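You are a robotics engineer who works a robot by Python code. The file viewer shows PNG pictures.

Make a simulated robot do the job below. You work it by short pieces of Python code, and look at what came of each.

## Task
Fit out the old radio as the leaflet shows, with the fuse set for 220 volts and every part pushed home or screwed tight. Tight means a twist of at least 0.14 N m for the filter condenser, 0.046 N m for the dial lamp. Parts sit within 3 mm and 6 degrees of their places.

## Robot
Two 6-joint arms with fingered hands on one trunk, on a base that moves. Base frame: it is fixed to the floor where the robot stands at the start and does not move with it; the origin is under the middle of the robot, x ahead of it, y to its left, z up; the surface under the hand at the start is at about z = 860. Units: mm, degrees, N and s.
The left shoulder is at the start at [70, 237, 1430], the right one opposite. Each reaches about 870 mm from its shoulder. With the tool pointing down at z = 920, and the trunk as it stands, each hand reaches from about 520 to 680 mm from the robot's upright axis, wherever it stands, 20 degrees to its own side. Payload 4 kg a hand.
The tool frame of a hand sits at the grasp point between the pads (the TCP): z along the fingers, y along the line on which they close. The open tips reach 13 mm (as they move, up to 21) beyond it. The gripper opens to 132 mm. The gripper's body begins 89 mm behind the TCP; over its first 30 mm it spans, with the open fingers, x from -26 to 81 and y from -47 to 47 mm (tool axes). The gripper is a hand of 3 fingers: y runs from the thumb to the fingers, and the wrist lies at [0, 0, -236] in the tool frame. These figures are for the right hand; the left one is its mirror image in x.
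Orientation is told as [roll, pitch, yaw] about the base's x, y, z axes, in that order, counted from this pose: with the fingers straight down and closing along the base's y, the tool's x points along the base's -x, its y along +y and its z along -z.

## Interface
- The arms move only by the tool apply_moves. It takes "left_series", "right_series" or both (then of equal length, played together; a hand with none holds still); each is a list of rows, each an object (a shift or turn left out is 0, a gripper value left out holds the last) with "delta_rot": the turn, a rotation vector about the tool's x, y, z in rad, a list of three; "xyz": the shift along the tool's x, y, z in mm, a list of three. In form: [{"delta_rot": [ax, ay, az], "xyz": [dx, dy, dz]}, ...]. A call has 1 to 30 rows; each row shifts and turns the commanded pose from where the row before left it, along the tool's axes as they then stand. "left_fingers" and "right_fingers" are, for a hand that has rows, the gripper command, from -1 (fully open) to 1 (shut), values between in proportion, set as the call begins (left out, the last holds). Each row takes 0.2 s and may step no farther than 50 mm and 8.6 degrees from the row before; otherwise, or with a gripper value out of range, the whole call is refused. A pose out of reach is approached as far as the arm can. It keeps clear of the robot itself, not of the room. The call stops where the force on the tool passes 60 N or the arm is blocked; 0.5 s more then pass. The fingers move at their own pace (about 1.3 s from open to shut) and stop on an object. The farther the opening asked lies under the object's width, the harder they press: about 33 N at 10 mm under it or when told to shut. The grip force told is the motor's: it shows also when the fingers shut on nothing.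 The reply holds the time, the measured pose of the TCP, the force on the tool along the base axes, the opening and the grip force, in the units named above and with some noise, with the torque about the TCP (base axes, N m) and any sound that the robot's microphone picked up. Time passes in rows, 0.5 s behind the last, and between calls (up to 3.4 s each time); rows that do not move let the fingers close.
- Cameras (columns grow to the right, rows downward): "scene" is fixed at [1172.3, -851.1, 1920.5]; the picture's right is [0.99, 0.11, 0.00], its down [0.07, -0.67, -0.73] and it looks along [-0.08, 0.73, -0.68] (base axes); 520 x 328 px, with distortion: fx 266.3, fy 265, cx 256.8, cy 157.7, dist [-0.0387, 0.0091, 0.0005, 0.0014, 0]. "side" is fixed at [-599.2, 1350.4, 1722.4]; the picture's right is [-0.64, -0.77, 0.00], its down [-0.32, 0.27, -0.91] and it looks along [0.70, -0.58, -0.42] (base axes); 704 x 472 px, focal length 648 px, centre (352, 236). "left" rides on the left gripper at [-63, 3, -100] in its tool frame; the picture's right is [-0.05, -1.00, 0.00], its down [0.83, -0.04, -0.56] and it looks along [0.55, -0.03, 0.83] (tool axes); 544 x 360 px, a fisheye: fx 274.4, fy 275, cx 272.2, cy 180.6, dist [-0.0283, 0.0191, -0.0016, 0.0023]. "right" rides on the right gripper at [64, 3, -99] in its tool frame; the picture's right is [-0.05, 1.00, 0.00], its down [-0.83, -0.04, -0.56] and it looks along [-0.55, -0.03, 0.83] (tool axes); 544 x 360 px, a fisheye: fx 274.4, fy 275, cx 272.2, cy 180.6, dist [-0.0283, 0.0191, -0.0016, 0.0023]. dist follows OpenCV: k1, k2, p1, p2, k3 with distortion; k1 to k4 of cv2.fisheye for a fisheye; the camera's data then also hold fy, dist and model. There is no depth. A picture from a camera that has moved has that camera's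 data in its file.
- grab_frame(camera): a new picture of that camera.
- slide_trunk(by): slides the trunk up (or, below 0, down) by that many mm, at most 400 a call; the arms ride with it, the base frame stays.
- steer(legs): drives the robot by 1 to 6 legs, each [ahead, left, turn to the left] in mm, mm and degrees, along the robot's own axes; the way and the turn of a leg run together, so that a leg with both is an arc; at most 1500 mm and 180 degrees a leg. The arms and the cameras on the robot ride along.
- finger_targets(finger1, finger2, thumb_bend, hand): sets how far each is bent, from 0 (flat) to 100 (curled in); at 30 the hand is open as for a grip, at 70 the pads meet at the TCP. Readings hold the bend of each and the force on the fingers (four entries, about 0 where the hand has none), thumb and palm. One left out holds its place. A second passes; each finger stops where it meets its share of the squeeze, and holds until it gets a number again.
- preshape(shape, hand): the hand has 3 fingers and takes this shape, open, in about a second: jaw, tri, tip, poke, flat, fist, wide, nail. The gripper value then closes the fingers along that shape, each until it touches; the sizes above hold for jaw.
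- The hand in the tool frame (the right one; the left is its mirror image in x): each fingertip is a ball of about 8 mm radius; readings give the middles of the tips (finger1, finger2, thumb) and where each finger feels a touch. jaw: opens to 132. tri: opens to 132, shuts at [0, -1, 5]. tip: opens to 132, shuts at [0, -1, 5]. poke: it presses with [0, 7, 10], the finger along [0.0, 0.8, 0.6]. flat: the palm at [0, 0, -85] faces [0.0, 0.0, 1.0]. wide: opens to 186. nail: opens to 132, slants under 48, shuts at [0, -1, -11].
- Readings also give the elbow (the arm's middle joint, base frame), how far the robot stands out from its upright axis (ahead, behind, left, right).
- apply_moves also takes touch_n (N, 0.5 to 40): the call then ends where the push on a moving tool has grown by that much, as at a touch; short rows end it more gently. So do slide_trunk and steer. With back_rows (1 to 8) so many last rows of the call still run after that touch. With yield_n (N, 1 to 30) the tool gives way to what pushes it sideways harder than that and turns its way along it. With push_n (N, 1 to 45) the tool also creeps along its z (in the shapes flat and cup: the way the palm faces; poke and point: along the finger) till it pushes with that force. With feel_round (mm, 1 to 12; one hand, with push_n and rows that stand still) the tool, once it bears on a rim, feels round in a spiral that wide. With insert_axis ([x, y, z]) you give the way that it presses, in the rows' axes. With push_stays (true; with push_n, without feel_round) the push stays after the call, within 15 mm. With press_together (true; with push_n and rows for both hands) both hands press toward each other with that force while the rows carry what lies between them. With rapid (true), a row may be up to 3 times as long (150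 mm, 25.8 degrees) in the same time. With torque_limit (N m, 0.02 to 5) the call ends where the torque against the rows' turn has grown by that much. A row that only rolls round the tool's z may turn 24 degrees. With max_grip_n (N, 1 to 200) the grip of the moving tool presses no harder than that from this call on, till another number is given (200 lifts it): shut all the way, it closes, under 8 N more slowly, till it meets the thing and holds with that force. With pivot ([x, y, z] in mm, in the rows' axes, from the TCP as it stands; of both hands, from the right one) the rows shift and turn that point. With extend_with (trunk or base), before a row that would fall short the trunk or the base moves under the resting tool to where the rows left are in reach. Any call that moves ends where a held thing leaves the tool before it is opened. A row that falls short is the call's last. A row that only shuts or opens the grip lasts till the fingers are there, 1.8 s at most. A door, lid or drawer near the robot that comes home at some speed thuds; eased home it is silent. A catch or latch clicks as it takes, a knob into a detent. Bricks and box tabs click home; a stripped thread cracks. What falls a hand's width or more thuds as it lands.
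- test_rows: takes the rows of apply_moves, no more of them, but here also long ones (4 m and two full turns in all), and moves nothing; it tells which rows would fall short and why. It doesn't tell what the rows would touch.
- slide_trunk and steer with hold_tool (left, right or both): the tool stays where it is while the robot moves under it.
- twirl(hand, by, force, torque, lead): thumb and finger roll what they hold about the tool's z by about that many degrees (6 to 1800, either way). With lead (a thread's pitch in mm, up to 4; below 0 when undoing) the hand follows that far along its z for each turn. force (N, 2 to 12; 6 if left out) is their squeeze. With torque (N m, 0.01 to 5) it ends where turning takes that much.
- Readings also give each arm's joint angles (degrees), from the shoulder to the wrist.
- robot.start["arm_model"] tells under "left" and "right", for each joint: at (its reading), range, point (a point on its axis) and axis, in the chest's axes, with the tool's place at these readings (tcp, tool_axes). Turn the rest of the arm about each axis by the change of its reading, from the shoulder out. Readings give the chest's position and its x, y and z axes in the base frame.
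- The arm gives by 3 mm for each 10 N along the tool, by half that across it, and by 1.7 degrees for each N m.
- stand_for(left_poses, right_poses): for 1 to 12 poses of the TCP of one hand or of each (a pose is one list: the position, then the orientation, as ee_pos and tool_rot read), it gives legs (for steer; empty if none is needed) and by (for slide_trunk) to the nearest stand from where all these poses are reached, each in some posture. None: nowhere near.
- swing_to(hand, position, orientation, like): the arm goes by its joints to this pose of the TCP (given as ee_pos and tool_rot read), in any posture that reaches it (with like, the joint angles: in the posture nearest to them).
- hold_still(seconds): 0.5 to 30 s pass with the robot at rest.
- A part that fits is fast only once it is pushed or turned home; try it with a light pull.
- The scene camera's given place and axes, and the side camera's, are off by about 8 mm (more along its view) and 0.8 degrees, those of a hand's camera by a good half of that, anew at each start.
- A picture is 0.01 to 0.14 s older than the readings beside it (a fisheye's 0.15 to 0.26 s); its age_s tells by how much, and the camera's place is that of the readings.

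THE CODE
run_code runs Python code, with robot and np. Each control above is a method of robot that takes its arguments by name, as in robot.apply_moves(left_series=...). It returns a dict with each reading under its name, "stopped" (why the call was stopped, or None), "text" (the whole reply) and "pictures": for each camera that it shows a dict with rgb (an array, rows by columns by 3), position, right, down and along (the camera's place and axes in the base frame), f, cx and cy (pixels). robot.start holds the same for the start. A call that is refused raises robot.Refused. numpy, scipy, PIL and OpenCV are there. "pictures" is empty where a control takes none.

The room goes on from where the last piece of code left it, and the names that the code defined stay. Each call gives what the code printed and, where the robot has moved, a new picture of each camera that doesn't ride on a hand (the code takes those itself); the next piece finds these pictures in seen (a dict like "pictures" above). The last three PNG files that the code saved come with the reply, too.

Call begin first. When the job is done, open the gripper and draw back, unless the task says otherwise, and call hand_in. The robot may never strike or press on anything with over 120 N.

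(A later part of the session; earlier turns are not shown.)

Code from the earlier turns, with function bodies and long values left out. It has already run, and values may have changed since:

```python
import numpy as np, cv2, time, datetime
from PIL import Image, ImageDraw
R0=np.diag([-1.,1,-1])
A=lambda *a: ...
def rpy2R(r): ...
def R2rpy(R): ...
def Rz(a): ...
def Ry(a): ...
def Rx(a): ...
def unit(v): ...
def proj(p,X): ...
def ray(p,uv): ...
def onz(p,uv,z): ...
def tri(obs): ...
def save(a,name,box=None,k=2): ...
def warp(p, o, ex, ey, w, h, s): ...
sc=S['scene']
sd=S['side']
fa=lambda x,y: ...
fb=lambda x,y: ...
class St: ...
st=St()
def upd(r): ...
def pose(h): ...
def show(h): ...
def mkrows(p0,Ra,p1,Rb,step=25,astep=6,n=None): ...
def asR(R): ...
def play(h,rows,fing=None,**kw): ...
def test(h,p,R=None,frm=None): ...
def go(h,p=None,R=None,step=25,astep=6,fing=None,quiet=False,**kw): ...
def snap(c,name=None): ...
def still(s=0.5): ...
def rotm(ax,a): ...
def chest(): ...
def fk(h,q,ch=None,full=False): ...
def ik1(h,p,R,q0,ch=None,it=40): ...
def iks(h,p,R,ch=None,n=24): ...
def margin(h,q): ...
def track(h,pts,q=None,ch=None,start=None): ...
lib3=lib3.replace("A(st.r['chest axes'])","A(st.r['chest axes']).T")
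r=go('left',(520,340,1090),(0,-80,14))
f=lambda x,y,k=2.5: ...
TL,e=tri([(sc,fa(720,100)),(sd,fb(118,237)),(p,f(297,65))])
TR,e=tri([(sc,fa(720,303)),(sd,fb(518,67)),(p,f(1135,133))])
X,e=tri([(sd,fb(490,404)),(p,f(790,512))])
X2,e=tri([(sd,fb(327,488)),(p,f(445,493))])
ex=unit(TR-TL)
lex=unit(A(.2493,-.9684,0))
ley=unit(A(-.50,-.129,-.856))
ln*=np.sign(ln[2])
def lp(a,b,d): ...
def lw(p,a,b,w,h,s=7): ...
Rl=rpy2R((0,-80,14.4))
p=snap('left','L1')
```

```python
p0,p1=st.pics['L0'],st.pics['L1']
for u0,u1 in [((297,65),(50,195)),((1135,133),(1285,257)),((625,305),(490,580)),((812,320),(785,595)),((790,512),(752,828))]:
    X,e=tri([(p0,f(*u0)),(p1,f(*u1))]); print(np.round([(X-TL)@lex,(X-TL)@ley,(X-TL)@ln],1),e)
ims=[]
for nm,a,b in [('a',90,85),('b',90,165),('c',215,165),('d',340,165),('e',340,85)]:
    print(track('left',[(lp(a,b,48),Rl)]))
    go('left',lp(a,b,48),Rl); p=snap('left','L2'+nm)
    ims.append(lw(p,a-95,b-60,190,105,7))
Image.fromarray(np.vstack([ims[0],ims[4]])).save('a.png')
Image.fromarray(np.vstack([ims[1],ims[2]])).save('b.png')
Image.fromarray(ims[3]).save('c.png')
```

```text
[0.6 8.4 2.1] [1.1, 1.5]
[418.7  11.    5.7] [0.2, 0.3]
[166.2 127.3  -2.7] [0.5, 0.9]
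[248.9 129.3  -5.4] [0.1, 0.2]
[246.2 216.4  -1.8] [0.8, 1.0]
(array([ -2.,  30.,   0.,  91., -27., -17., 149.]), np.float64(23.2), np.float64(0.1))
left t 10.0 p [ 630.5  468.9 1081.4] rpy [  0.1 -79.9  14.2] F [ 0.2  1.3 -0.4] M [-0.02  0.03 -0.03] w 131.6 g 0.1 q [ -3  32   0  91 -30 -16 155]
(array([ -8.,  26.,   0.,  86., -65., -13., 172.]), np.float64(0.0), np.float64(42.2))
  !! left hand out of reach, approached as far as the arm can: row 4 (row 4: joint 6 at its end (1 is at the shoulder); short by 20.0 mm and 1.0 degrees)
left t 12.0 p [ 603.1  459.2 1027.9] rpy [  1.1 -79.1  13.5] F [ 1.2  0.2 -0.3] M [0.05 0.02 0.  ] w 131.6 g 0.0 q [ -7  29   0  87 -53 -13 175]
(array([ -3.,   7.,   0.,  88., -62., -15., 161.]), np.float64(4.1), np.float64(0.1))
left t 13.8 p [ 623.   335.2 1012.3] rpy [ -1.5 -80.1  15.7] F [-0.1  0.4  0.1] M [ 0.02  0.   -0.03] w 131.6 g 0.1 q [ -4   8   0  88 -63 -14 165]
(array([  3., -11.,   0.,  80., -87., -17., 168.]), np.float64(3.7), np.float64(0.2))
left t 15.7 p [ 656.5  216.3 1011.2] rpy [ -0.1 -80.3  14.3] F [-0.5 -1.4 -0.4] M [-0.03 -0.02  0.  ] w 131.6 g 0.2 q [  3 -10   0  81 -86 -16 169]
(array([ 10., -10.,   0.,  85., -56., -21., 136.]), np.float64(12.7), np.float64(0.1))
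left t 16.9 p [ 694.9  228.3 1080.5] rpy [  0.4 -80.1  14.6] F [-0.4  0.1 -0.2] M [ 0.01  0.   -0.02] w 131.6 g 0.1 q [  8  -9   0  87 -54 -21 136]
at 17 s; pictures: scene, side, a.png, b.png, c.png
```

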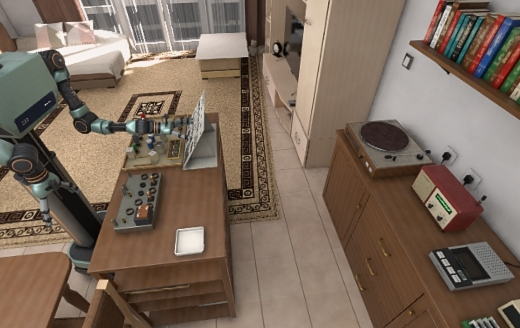

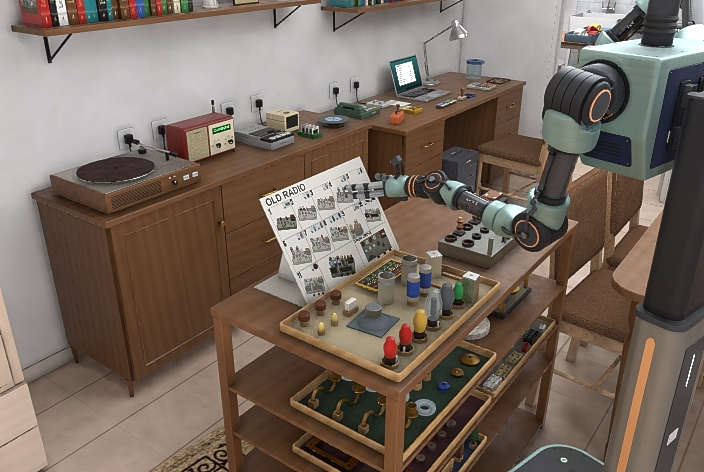

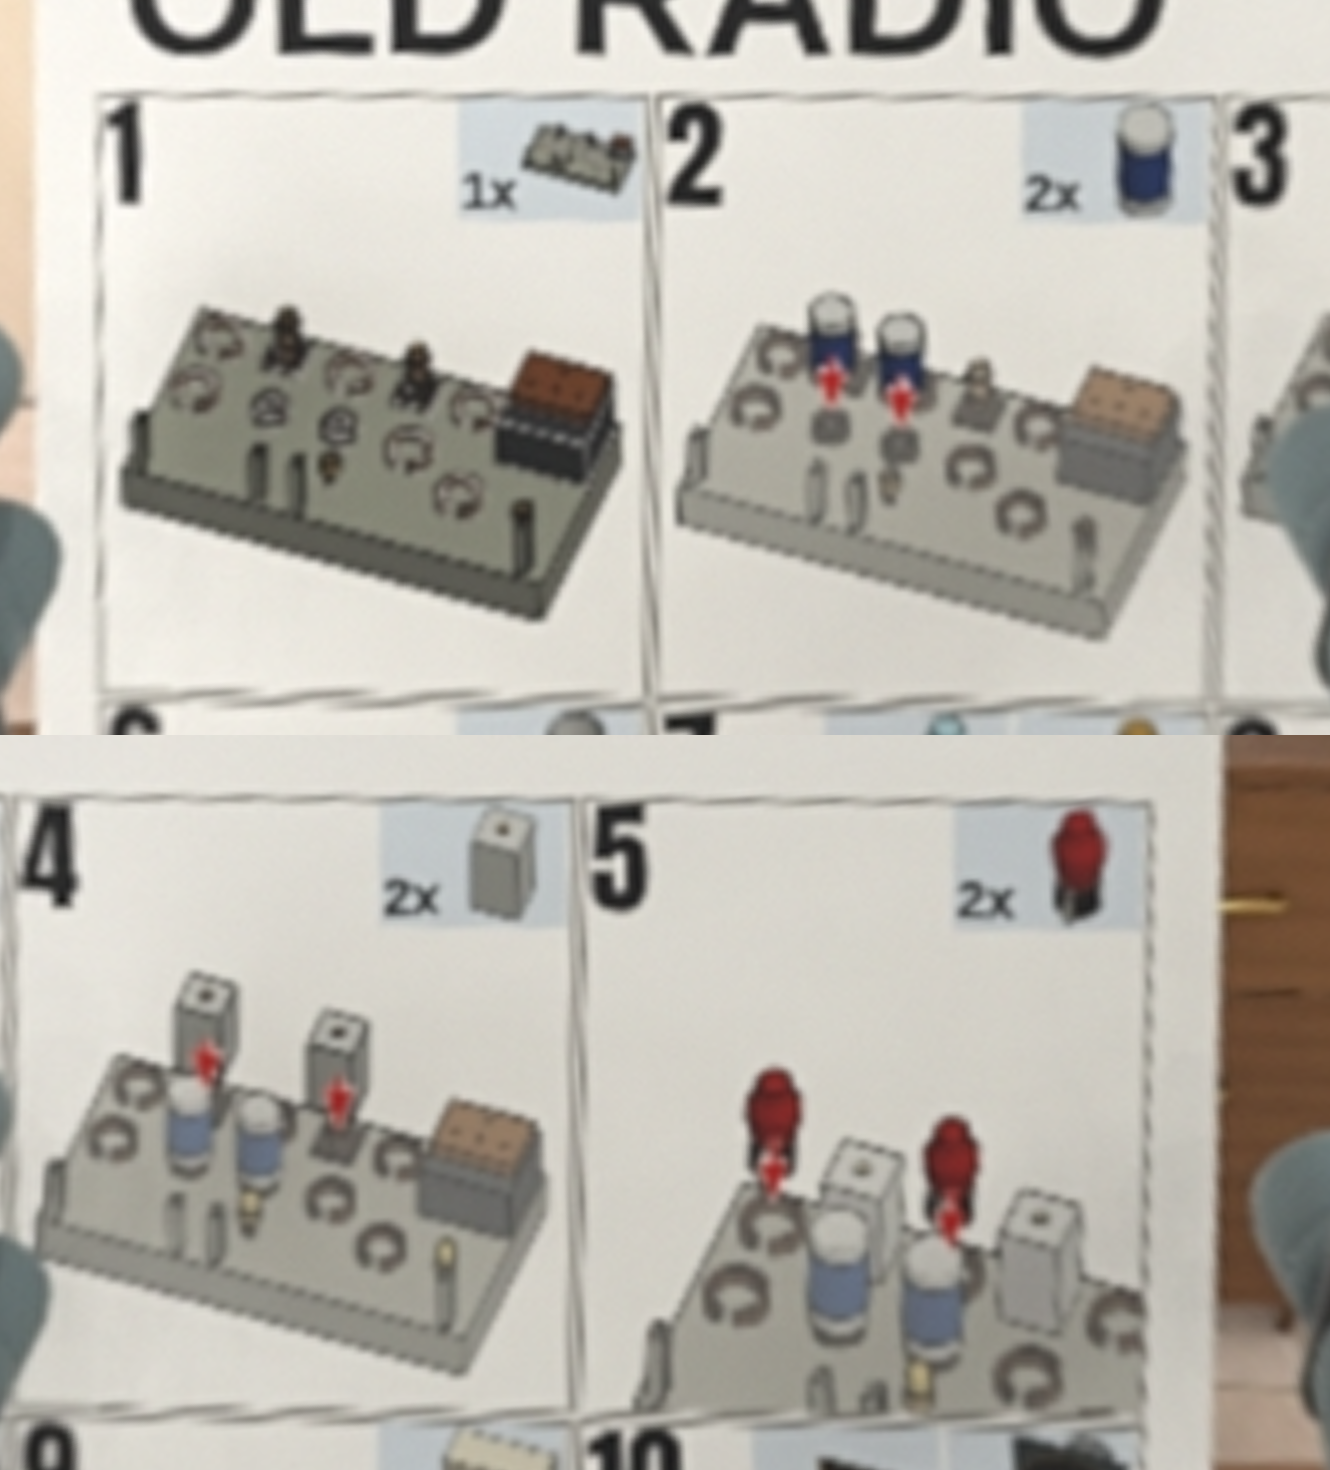

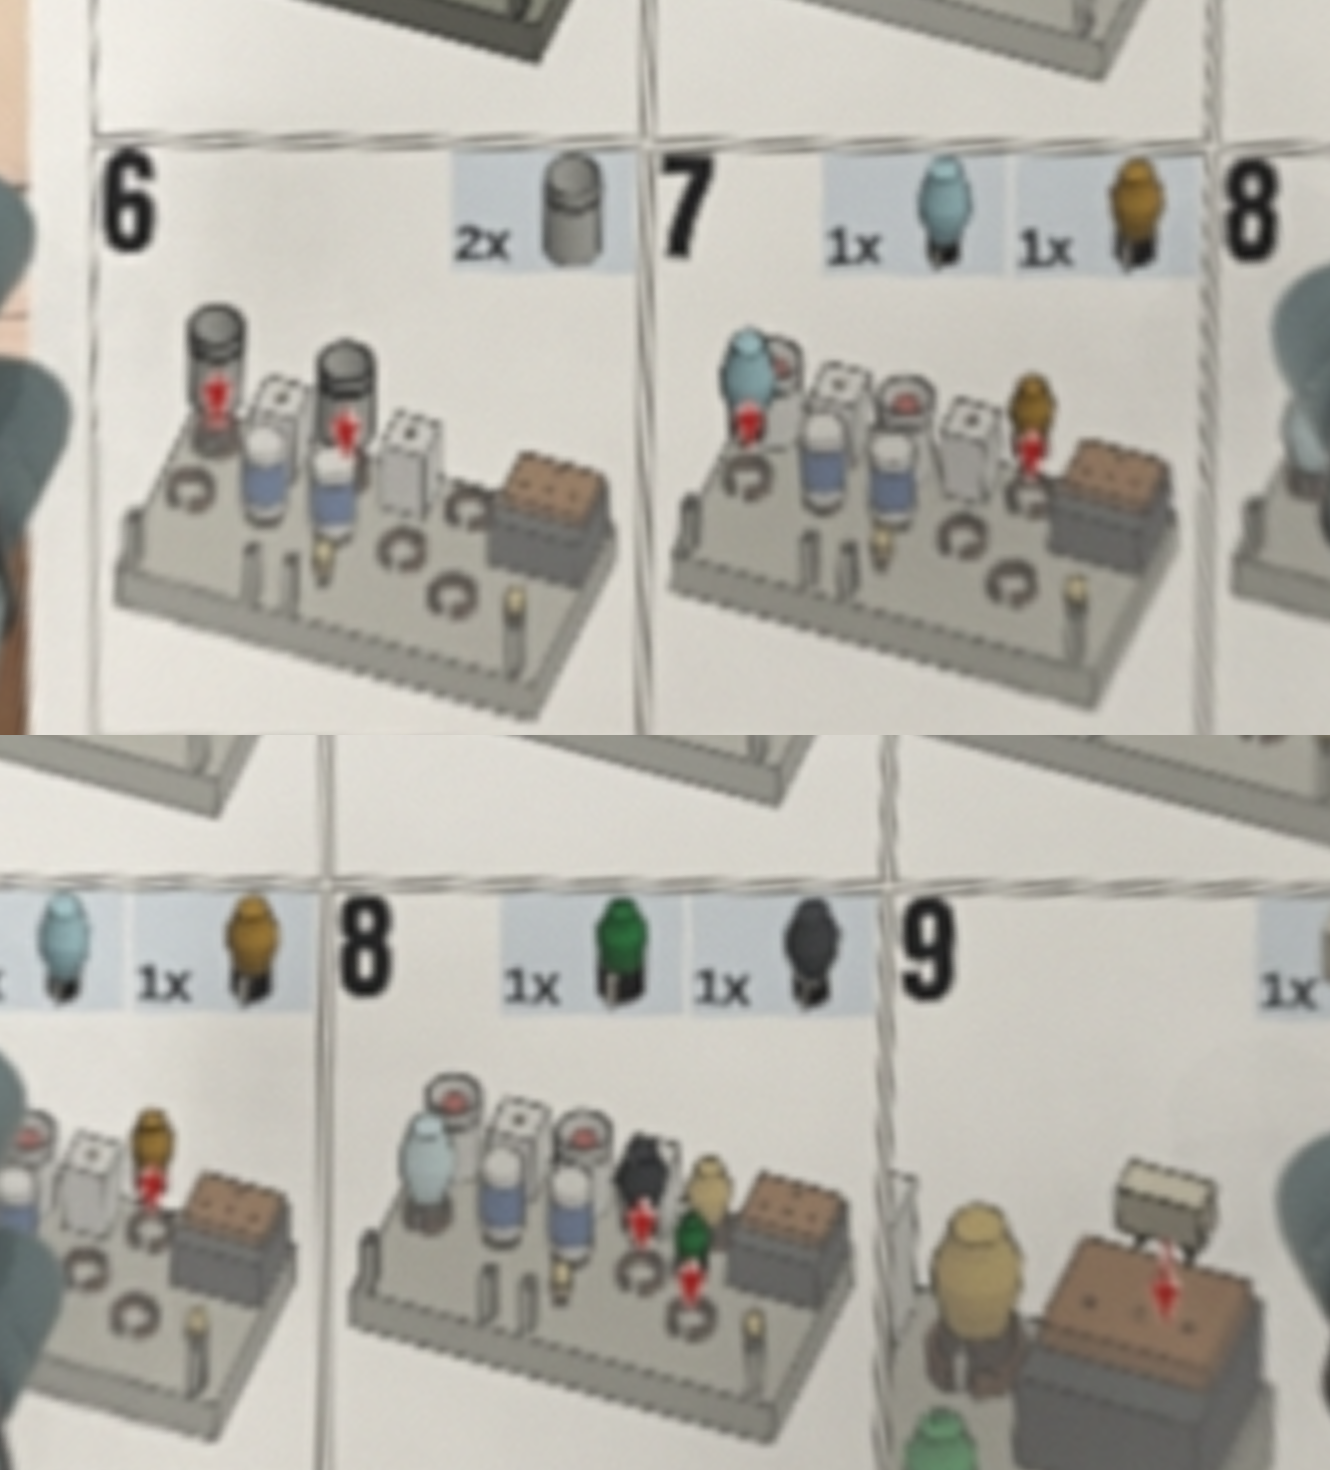

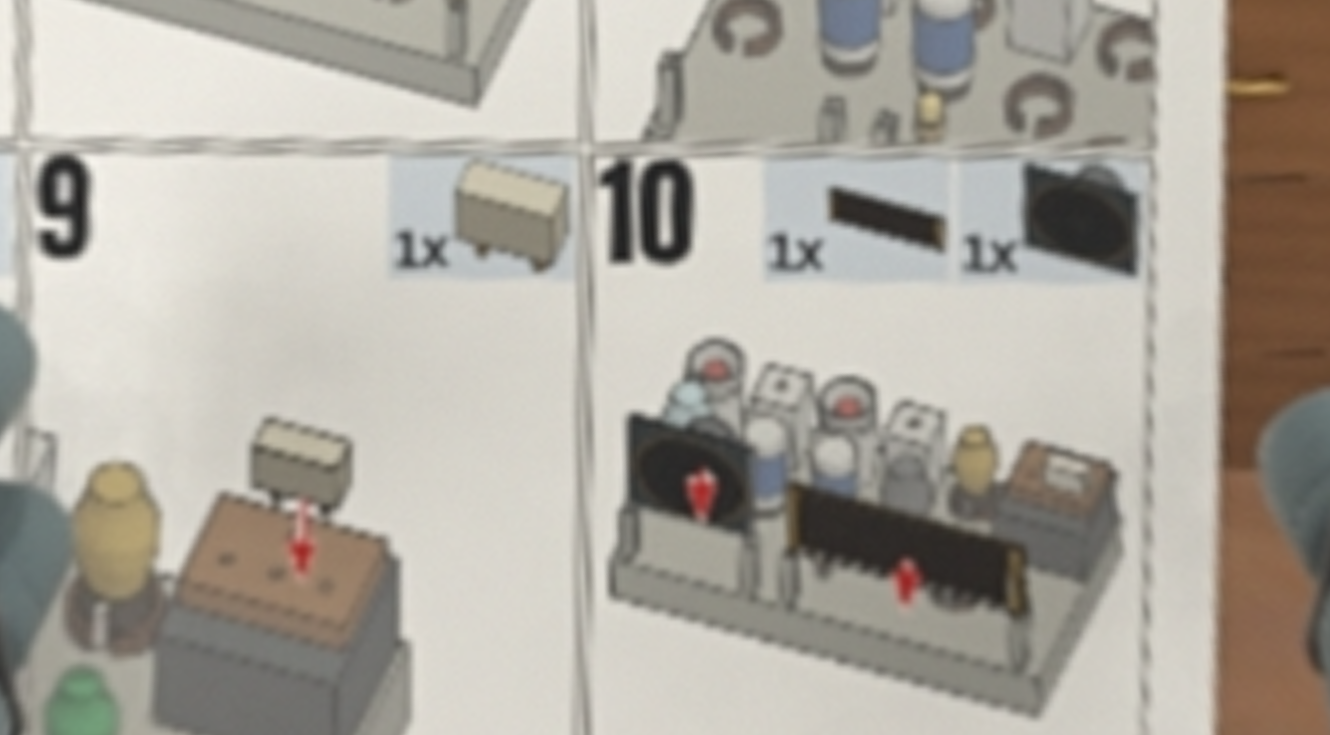

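```python
Rl2=rpy2R((0,-65,14.4)); ims=[]
for nm,a,b,w in [('a',335,215,190),('b',170,215,190),('c',60,215,140)]:
    tr=track('left',[(lp(a,b,55),Rl2)]); print(tr)
    if tr[2]>2: continue
    go('left',lp(a,b,55),Rl2); p=snap('left','L3'+nm)
    Image.fromarray(lw(p,a-w/2,205,w,110,7)).save(nm+'.png')
```

```text
(array([  0., -12.,   0.,  87., -43., -27., 125.]), np.float64(11.0), np.float64(0.0))
  !! left hand out of reach, approached as far as the arm can: row 5 (row 5: the arm would meet the robot's body; short by 20.0 mm and 2.0 degrees)
left t 18.2 p [ 645.8  217.1 1007.8] rpy [  0.2 -70.   14. ] F [ 0.6 -0.4  0.1] M [ 0.02 -0.05  0.02] w 131.6 g 0.1 q [  2 -10   0  89 -44 -25 127]
(array([ -7.,  15.,   0.,  94., -18., -26., 127.]), np.float64(17.5), np.float64(0.0))
left t 20.6 p [584.3 370.9 975.2] rpy [  0.3 -64.7  13.9] F [ 0.4  0.6 -0.4] M [-0.03 -0.02 -0.01] w 131.6 g 0.0 q [ -8  17   0  95 -16 -26 127]
(array([-12.,  33.,   0.,  91., -11., -19., 139.]), np.float64(33.3), np.float64(0.0))
left t 22.1 p [552.9 479.2 972.1] rpy [  0.  -65.   14.6] F [-0.2  0.2  0.7] M [ 0.01 -0.02 -0.01] w 131.6 g 0.0 q [-13  34   0  90 -13 -18 143]
at 22 s; pictures: scene, side, a.png, b.png, c.png
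```

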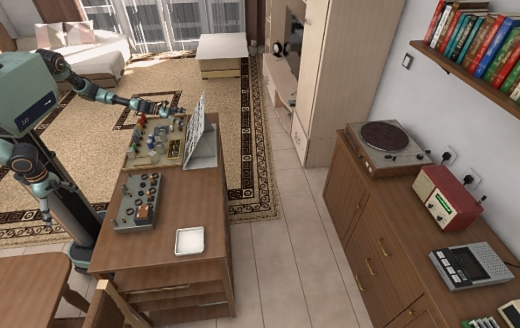

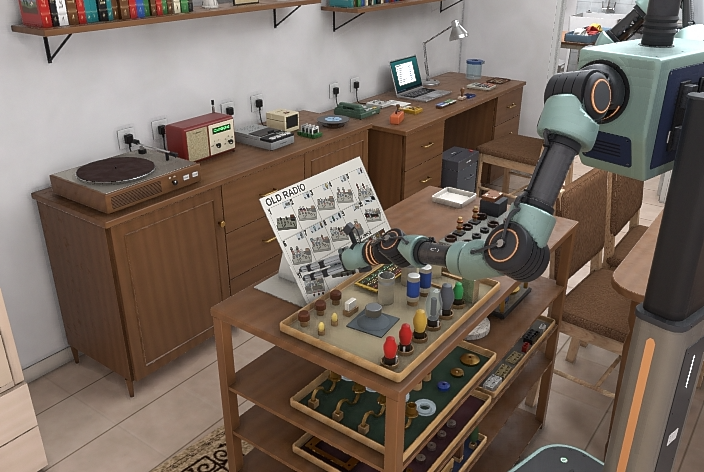

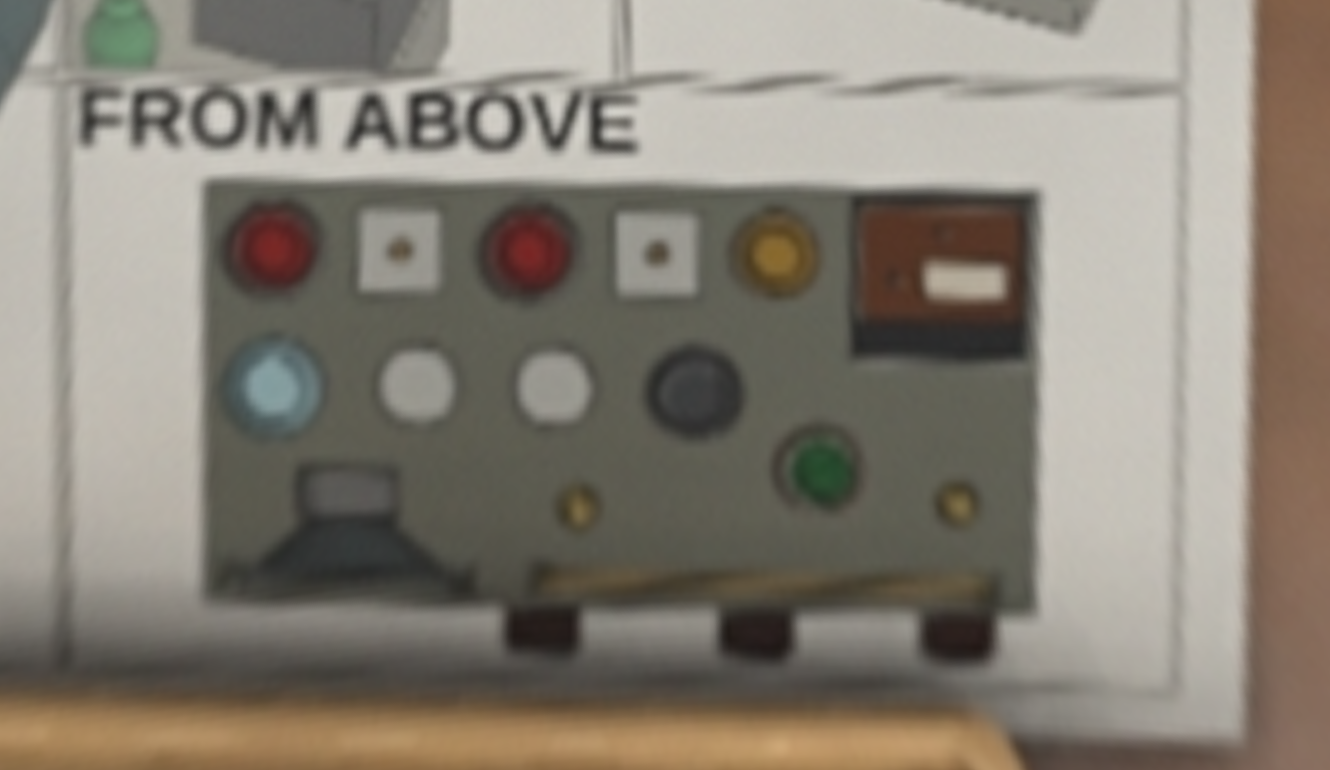

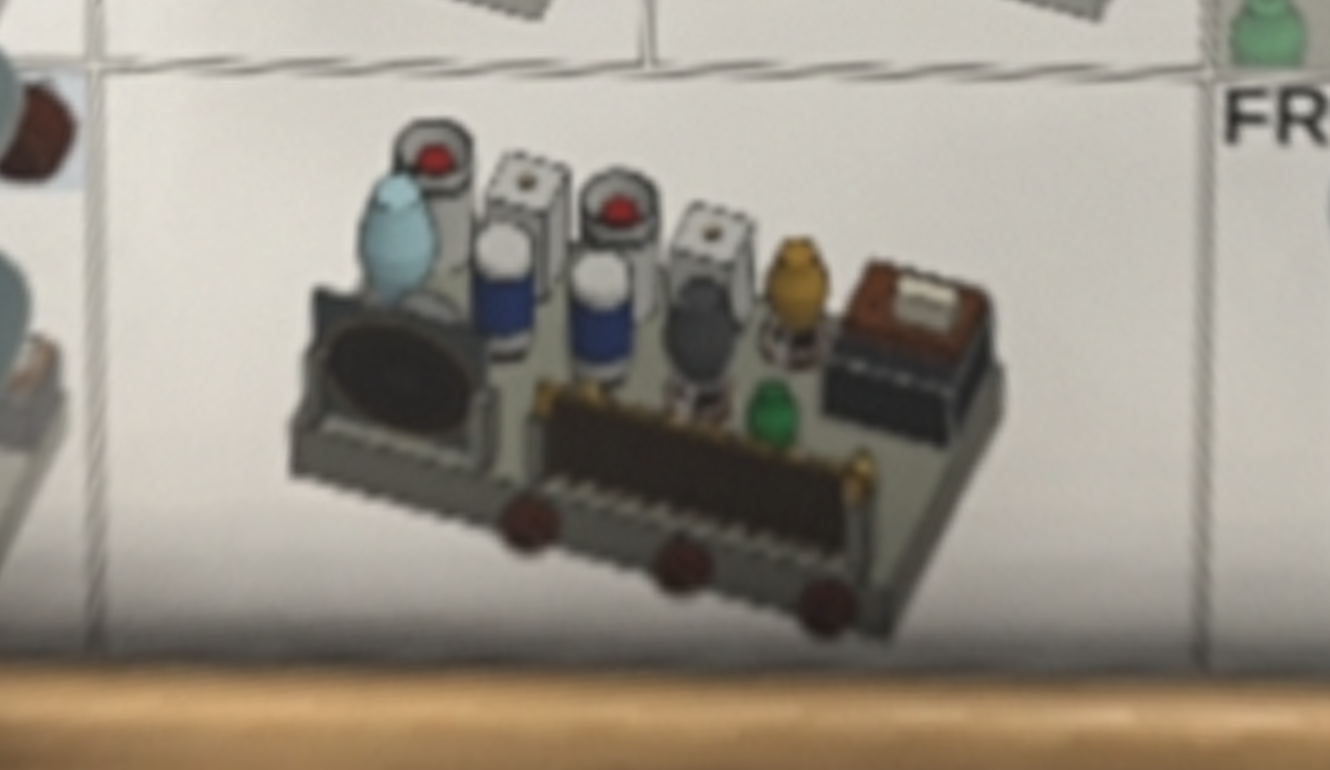

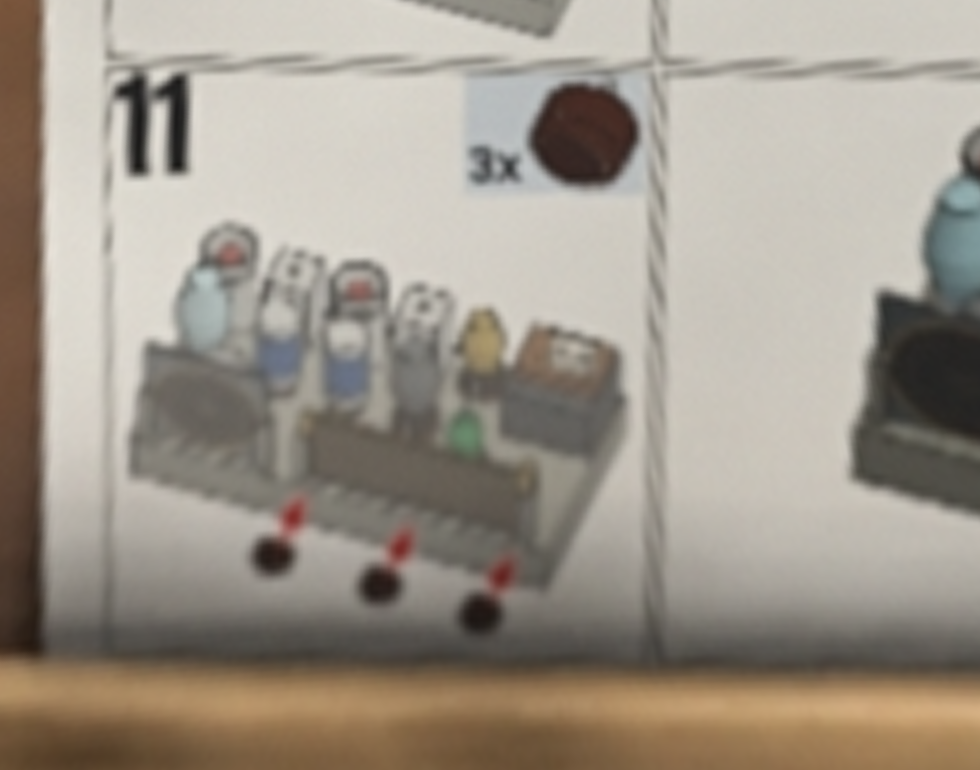

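```python
go('left',(500,440,1080),(0,-60,10))
# reach map for the right hand, chest at origin heading 0
for dz in (60,0,-150):
  for z in (900,1000,1100):
    ch=(A(8,-16,1430+dz),np.eye(3)); print('trunk',dz,'z',z)
    for y in (50,-50,-150,-250,-350,-450):
        s=''
        for x in range(300,800,50):
            best=None
            for q0 in ([20,0,0,80,0,-100,-90],[0,60,0,100,-60,-80,-90],[-27,138,0,124,-64,41,124]):
                q,e=ik1('right',A(x,y,z),R0,q0,ch,25)
                if e<1: best=(round(q[1]),round(q[5])); break
            s+=' %9s'%('%d/%d'%best if best else '-')
        print('%5d'%y,s)
```

```text
left t 24.4 p [ 500.6  438.3 1078.6] rpy [  1.3 -59.8   9.5] F [-0.2 -0.6  0.1] M [ 0.03  0.   -0.03] w 131.6 g 0.0 q [-35  69   0 120 -12 -38 175]
trunk 60 z 900
   50          -         -         -         -         -         -         -         -         -         -
  -50          -         -         -         -   -22/-79   -19/-72         -         -         -         -
 -150    -20/-84   -18/-86   -15/-87   -13/-87   -11/-84   -10/-78         -         -         -         -
 -250      2/-87     1/-89     1/-89     1/-88     1/-85     1/-80     1/-64         -         -         -
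 -350     23/-82    20/-85    17/-86    15/-86    13/-83    11/-77         -         -         -         -
 -450     40/-72    35/-77    30/-80    26/-80    23/-78    20/-68         -         -         -         -
trunk 60 z 1000
   50          -         -         -         -         -         -         -         -         -         -
  -50          -         -         -         -         -   -23/-93   -19/-85         -         -         -
 -150          -         -  -21/-104  -17/-104  -14/-102   -12/-98   -10/-91    -8/-72         -         -
 -250     3/-106    2/-107    2/-107    2/-106    1/-104     1/-99     1/-93     1/-79         -         -
 -350     37/-92    30/-98   24/-102   20/-102   16/-101    14/-97    12/-90         -         -         -
 -450     66/-68    51/-83    42/-91    34/-95    29/-95    24/-92    20/-83         -         -         -
trunk 60 z 1100
   50          -         -         -         -         -         -         -         -         -         -
  -50          -         -         -         -         -         -  -22/-103   -18/-91         -         -
 -150          -         -         -         -         -  -14/-114  -11/-108    -9/-99         -         -
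 -250          -         -         -         -         -         -    1/-109    1/-100         -         -
 -350     67/-87   44/-107   33/-115         -         -   16/-113   13/-107    11/-98         -         -
 -450          -         -    57/-96   43/-106   35/-109   28/-107   23/-101    20/-86         -         -
trunk 0 z 900
   50          -         -         -         -         -         -         -         -         -         -
  -50          -         -         -         -         -   -21/-86   -18/-73         -         -         -
 -150          -   -22/-96   -18/-97   -15/-97   -13/-95   -11/-91    -9/-83         -         -         -
 -250      2/-98    2/-100    2/-100     1/-99     1/-96     1/-92     1/-85         -         -         -
 -350     31/-89    26/-93    21/-96    18/-96    15/-94    13/-90    11/-82         -         -         -
 -450     53/-73    44/-82    37/-87    31/-89    26/-89    22/-84         -         -         -         -
trunk 0 z 1000
   50          -         -         -         -         -         -         -         -         -         -
  -50          -         -         -         -         -         -   -21/-97         -         -         -
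 -150          -         -         -  -20/-113  -16/-111  -13/-108  -11/-102    -9/-91         -         -
 -250          -         -         -         -    2/-114    1/-109    1/-103     1/-94         -         -
 -350     52/-93   38/-104   29/-110   23/-111   19/-110   15/-107   13/-101    11/-90         -         -
 -450          -    68/-79    50/-95   40/-102   32/-103   27/-101    22/-95         -         -         -
trunk 0 z 1100
   50          -         -         -         -         -         -         -         -         -         -
  -50          -         -         -         -         -         -  -23/-112  -19/-101         -         -
 -150          -         -         -         -         -         -         -  -10/-108         -         -
 -250          -         -         -         -         -         -         -    1/-109     1/-91         -
 -350          -   55/-109    142/29         -         -         -         -   12/-107         -         -
 -450          -         -    67/-97   48/-112    143/38   30/-115   25/-110    21/-98         -         -
trunk -150 z 900
   50          -         -         -         -         -         -         -         -         -         -
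  -50          -         -         -         -         -         -  -22/-105   -18/-93         -         -
 -150          -         -         -         -         -         -  -11/-110   -9/-100         -         -
 -250          -         -         -         -         -         -    1/-111    1/-102         -         -
 -350     73/-84   46/-108    146/21         -         -   17/-114   14/-109    11/-99         -         -
 -450          -         -    58/-97   44/-107   35/-110   29/-108   24/-103    20/-89         -         -
trunk -150 z 1000
   50          -         -         -         -         -         -         -         -         -         -
  -50          -         -         -         -         -         -         -  -19/-108         -         -
 -150          -         -         -         -         -         -         -  -10/-114    -8/-94         -
 -250          -         -         -         -         -         -         -         -    1/-100         -
 -350          -   63/-109    139/38         -         -         -         -   12/-113         -         -
 -450          -         -    76/-97    129/48    141/45         -         -   21/-105         -         -
trunk -150 z 1100
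   50          -         -         -         -         -         -         -         -         -         -
  -50          -         -         -         -         -         -         -         -         -         -
 -150          -         -         -         -         -         -         -         -   -8/-101         -
 -250          -         -         -         -         -         -         -         -    1/-108         -
 -350          -    117/71    139/53         -         -         -         -         -         -         -
 -450          -         -   76/-112    129/63    141/58         -         -   21/-114         -         -
at 24 s; pictures: scene, side
```

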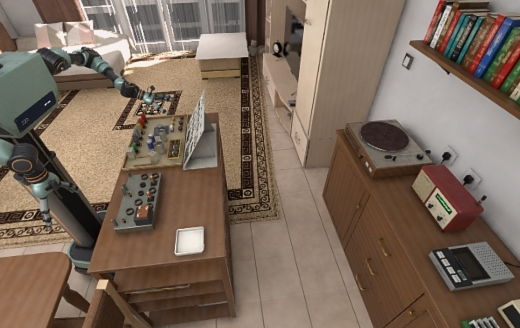

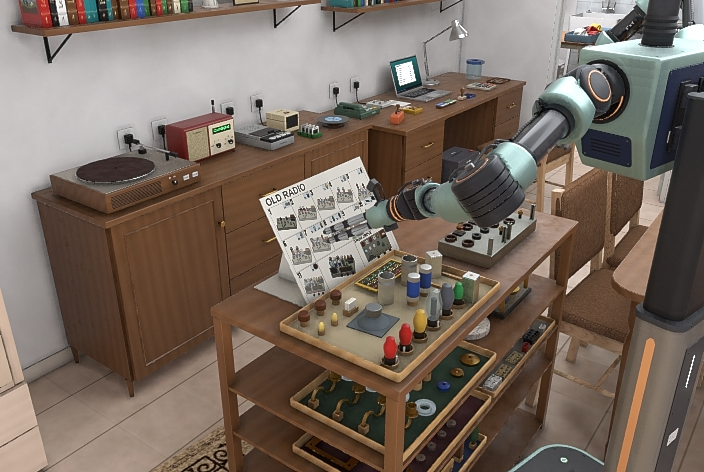

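```python
upd(robot.slide_trunk(by=60)); show('left'); show('right')
tp=(520,-300,1150); tr=(0,-20,14)
for q in iks('right',tp,tr): print(np.round(q),np.round(fk('right',q,full=True)[2][2]))
```

```text
left t 25.7 p [ 501.5  438.4 1137.2] rpy [  1.2 -59.7   9.6] F [-0.7  0.9 -0.4] M [ 0.    0.02 -0.02] w 131.6 g 0.1 q [-34  68   0 120 -12 -38 174]
right t 25.7 p [ 407.  -366.1 1220.9] rpy [ 0.1  0.3 -0.1] F [-0.1  0.7  0.2] M [ 0.   -0.03 -0.01] w 131.8 g 0.0 q [-27 138   0 124 -64  42 125]
[  14.   21.    0.  114.   27. -106.  -93.] [ 173. -356. 1208.]
at 26 s; pictures: scene, side
```

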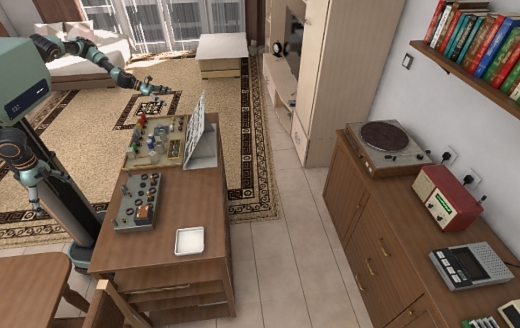

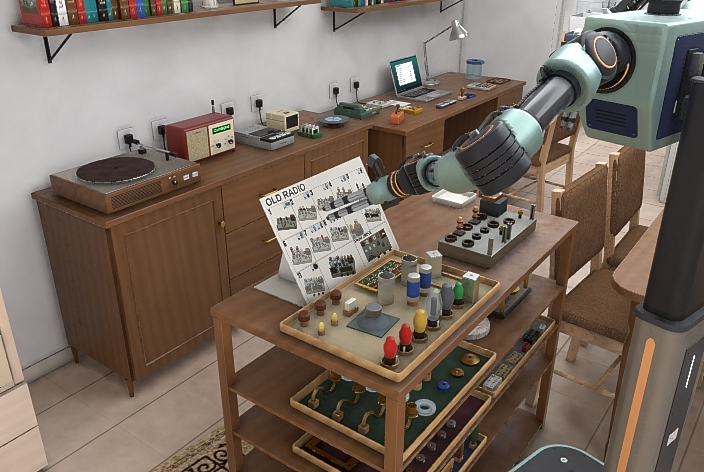

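```python
try:
    r=upd(robot.swing_to(hand='right',position=[520,-300,1150],orientation=[0,-20,14],like=[14,21,0,114,27,-106,-93])); show('right'); show('left')
    p=snap('right','C0'); save(p,'a.png',k=2.5)
except robot.Refused as e: print(e)
```

```text
right t 33.7 p [ 520.  -301.2 1149.9] rpy [  0.2 -19.8  13.8] F [ 0.2 -0.4 -0.1] M [-0.01  0.   -0.01] w 131.8 g 0.0 q [  14   19    0  116   25 -108  -93]
left t 33.7 p [ 501.5  438.6 1137.4] rpy [  1.3 -59.8   9.4] F [-0.4 -0.6 -0.5] M [-0.04 -0.01 -0.01] w 131.6 g 0.1 q [-35  69   0 120 -12 -38 174]
at 34 s; pictures: scene, side, a.png
```

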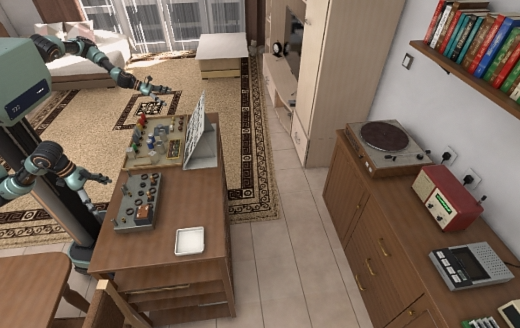

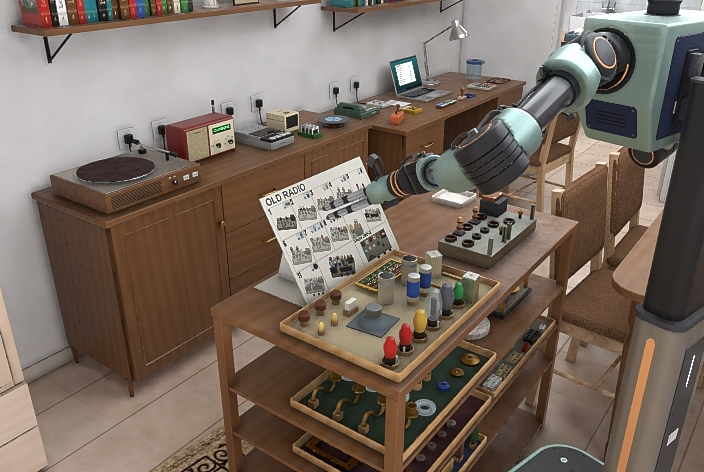

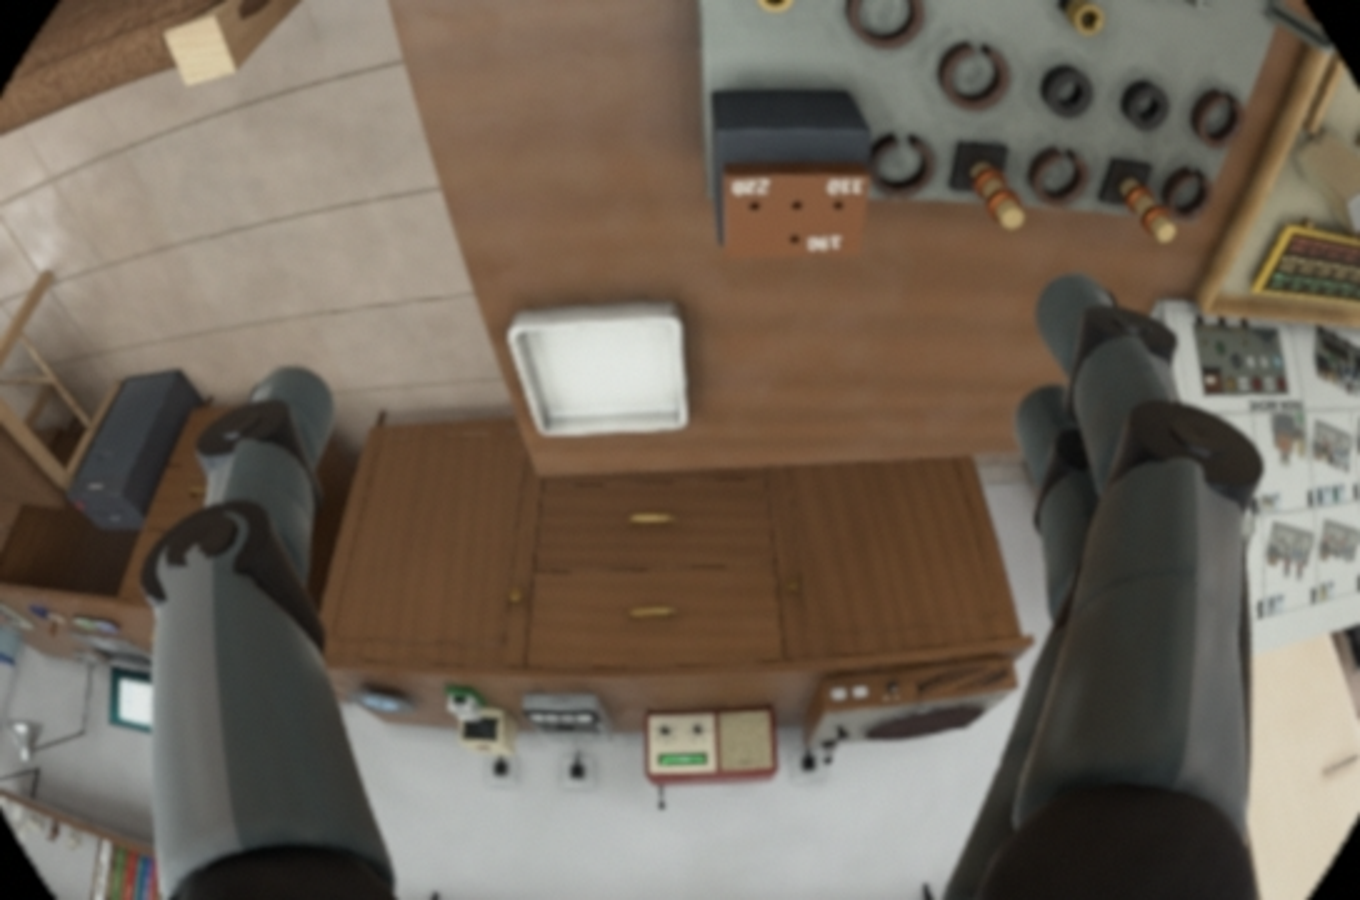

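```python
lib4 = r'''
def base(): return A(st.r['robot x, y, heading'])
def drive(x,y,hd,**kw):
    bx,by,bh=base(); d=(Rz(-bh)@A(x-bx,y-by,0))[:2]; t=hd-bh
    if abs(t)>1e-3:
        a=np.radians(t); V=np.array([[np.sin(a),-(1-np.cos(a))],[1-np.cos(a),np.sin(a)]])/a; d=np.linalg.solve(V,d)
    r=upd(robot.steer(legs=[[float(d[0]),float(d[1]),float(t)]],**kw)); print('base',base()); return r
'''
open('lib4.py','w').write(lib4); exec(lib4)
go('left',(470,400,1130),(0,-45,0))
r=drive(-52,57,14); print(r['text'])
```

```text
!! left hand out of reach, approached as far as the arm can: row 2 (row 2: joint 6 at its end (1 is at the shoulder); short by 7.0 mm and 2.0 degrees)
left t 34.4 p [ 491.8  422.1 1132.9] rpy [  1.9 -54.6   6. ] F [-0.4  0.   0.2] M [0.   0.03 0.  ] w 131.6 g 0.0 q [-37  76   0 122  -5 -38 174]
base [-48.6  57.3  14.1]
t: 36.3
left_ee_pos: [322.8, 588.7, 1135.2]
left_tool_rot: [1.2, -54.3, 19.9]
left_force: [0.1, -0.5, 0.5]
left_moment: [0.01, -0.03, 0.0]
left_width: 131.6
left_gripper_force: 0.1
left_shape: jaw
left_bend: [30.0, 30.0, 30.0]
left_finger forces: [0.1, 0.0, 0.0, 0.0, 0.0, 0.0]
left_fingertips: [[-12.0, 73.9, 4.9], [12.0, 73.8, 4.8], [0.1, -74.9, 4.3]]
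left_joint angles: [-36.6, 76.3, 0.0, 120.9, -3.3, -36.4, 173.3]
left_elbow: [-132.8, 602.0, 1411.1]
right_ee_pos: [524.5, -108.5, 1151.1]
right_tool_rot: [0.2, -19.8, 27.8]
right_force: [-0.5, 0.3, 0.1]
right_moment: [0.0, -0.03, 0.01]
right_width: 131.8
right_gripper_force: 0.0
right_shape: jaw
right_bend: [30.0, 30.0, 30.0]
right_finger forces: [0.0, 0.0, 0.1, 0.1, 0.0, 0.0]
right_fingertips: [[11.9, 74.0, 5.3], [-11.5, 74.3, 4.3], [0.2, -75.7, 3.9]]
right_joint angles: [14.8, 17.3, 0.0, 115.0, 22.7, -108.8, -94.2]
right_elbow: [202.6, -222.1, 1201.2]
trunk travel left (down, up): [-935.0, 5.0]
robot x, y, heading: [-48.6, 57.3, 14.1]
stands out: [551.0, 259.0, 604.0, 410.0]
chest position: [-42.9, 39.5, 1492.1]
chest axes: [[0.9708, 0.2399, -0.001], [-0.2399, 0.9707, 0.0132], [0.0041, -0.0126, 0.9999]]
at 36 s; pictures: scene, side
```

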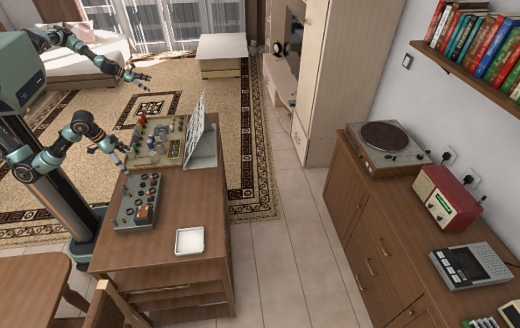

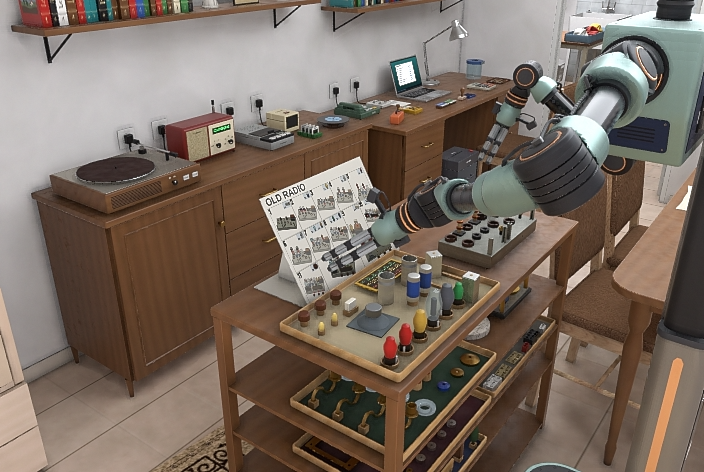

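```python
lib5=r'''
TH=14.0
def T(u,v,z): return Rz(TH)@A(u,v,z)
def iT(X): return Rz(-TH)@A(X)
def RT(yaw=0,pitch=0,roll=0): return Rz(TH+yaw)@Ry(pitch)@Rx(roll)@R0
def sgo(h,p,R=None,**kw):
    tr=track(h,[(p,R)])
    if tr[2]>3: 
        print('NOT REACHED by model',tr); raise RuntimeError('reach')
    return go(h,p,R,**kw)
'''
open('lib5.py','w').write(lib5); exec(lib5)
views=[(520,-240,1060,0,0),(470,-240,1040,0,8),(470,-170,1040,0,5),(470,-330,1040,0,8),(480,-330,1040,45,5),(490,-300,1050,90,0),(520,-250,1050,135,0),(540,-240,1050,180,0)]
pts=[(T(*v[:3]),RT(v[3],v[4])) for v in views]
for i in range(len(pts)): print(track('right',pts[:i+1]))
```

```text
(array([  29.,    9.,    0.,   78.,    8., -108.,  -92.]), np.float64(5.0), np.float64(0.1))
(array([  25.,    9.,    0.,   80.,    8., -114.,  -92.]), np.float64(1.4), np.float64(0.1))
(array([  23.,   -1.,    0.,   85.,   -1., -113.,  -90.]), np.float64(1.4), np.float64(0.1))
(array([  27.,   21.,    0.,   74.,   18., -110.,  -96.]), np.float64(1.4), np.float64(0.1))
(array([  25.,   20.,    0.,   78.,   14., -107., -140.]), np.float64(1.4), np.float64(0.1))
(array([  24.,   19.,    0.,   82.,   17., -106., -172.]), np.float64(0.0), np.float64(37.9))
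(array([  29.,   10.,    0.,   76.,    9., -106., -172.]), np.float64(0.0), np.float64(194.3))
(array([  33.,    8.,    0.,   70.,    7., -104., -172.]), np.float64(0.0), np.float64(352.5))
at 36 s; pictures: none, as the robot has not moved
```

```python
views=[(520,-240,1050,0,0),(480,-240,1030,0,5),(470,-170,1030,0,3),(470,-330,1030,0,5),(480,-330,1040,50,3),(480,-300,1040,0,0),(480,-260,1040,-45,0),(480,-240,1040,-90,0),(500,-200,1040,-135,0),(490,-240,1040,-179,0),(490,-330,1040,-179,0),(490,-300,1040,-225,0)]
for i,v in enumerate(views):
    sgo('right',T(*v[:3]),RT(v[3],v[4]),astep=8); still(); snap('right','C%d'%(i+1))
def sheet(names,fn,cols=2,k=1.25):
    ims=[np.array(Image.fromarray(st.pics[n]['rgb']).resize((int(544*k),int(360*k)),Image.BICUBIC)) for n in names]
    while len(ims)%cols: ims.append(ims[0]*0)
    Image.fromarray(np.vstack([np.hstack(ims[i:i+cols]) for i in range(0,len(ims),cols)])).save(fn)
sheet(['C%d'%i for i in range(1,7)],'a.png'); sheet(['C%d'%i for i in range(7,13)],'b.png')
```

```text
right t 37.9 p [ 563.5 -106.2 1049.7] rpy [-0.1  0.1 13.8] F [ 0.2 -0.4 -0.5] M [0.   0.04 0.  ] w 131.8 g 0.0 q [  28    7    0   80    6 -108  -92]
right t 40.0 p [ 521.6 -116.8 1029.8] rpy [ 0.   5.2 13.7] F [-0.4  0.7  0.6] M [-0.02 -0.02  0.  ] w 131.8 g 0.0 q [  23    8    0   83    6 -111  -91]
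right t 41.5 p [ 498.4  -51.7 1030.7] rpy [-0.2  2.8 14.2] F [-0.7 -0.9 -0.4] M [-0.01  0.01 -0.01] w 131.8 g 0.0 q [  20   -3    0   89   -4 -111  -90]
right t 44.0 p [ 535.1 -206.4 1028.9] rpy [ 0.1  4.6 13.9] F [-0.1 -0.5 -0.5] M [-0.04  0.    0.04] w 131.8 g 0.2 q [  22   21    0   81   19 -108  -94]
right t 46.4 p [ 547.2 -204.5 1040.5] rpy [ 0.1  3.1 64.1] F [-0.3  0.   0.3] M [ 0.03 -0.01  0.  ] w 131.8 g 0.1 q [  22   20    0   83   16 -108 -144]
right t 48.6 p [ 536.  -173.8 1039.5] rpy [ 0.   0.2 13.8] F [0.2 0.8 0.4] M [ 0.01  0.01 -0.01] w 131.8 g 0.0 q [  20   18    0   87   16 -108  -91]
right t 50.8 p [ 530.9 -136.3 1039.5] rpy [  0.4  -0.1 -30.9] F [-0.4  0.3 -0.3] M [ 0.    0.04 -0.01] w 131.8 g 0.1 q [  20   12    0   89   11 -108  -46]
right t 52.8 p [ 521.9 -115.5 1040.9] rpy [ -0.2  -0.3 -76.1] F [-0.1 -0.1  0.3] M [ 0.02 -0.02  0.01] w 131.8 g 0.0 q [  20    8    0   90    7 -110    0]
right t 55.1 p [ 535.3  -73.8 1041.3] rpy [-1.000e-01  2.000e-01 -1.215e+02] F [ 0.3  1.3 -0.2] M [0.06 0.03 0.02] w 131.8 g 0.0 q [  23    2    0   85    2 -108   45]
right t 57.2 p [ 532.7 -113.2 1040.7] rpy [ 1.000e-01  0.000e+00 -1.651e+02] F [ 1.4 -0.1  0. ] M [ 0.02 -0.03  0.  ] w 131.8 g 0.1 q [  22    8    0   87    7 -109   88]
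right t 59.0 p [ 555.9 -202.2 1040.8] rpy [  -0.4    0.  -164.9] F [0.5 0.3 0.3] M [ 0.    0.   -0.02] w 131.8 g 0.1 q [  22   21    0   82   20 -105   86]
right t 61.1 p [ 549.2 -172.1 1037.8] rpy [1.000e-01 1.000e-01 1.487e+02] F [0.1 0.2 0.4] M [-0.04  0.    0.  ] w 131.8 g 0.0 q [  22   17    0   84   16 -106  133]
at 62 s; pictures: scene, side, a.png, b.png
```

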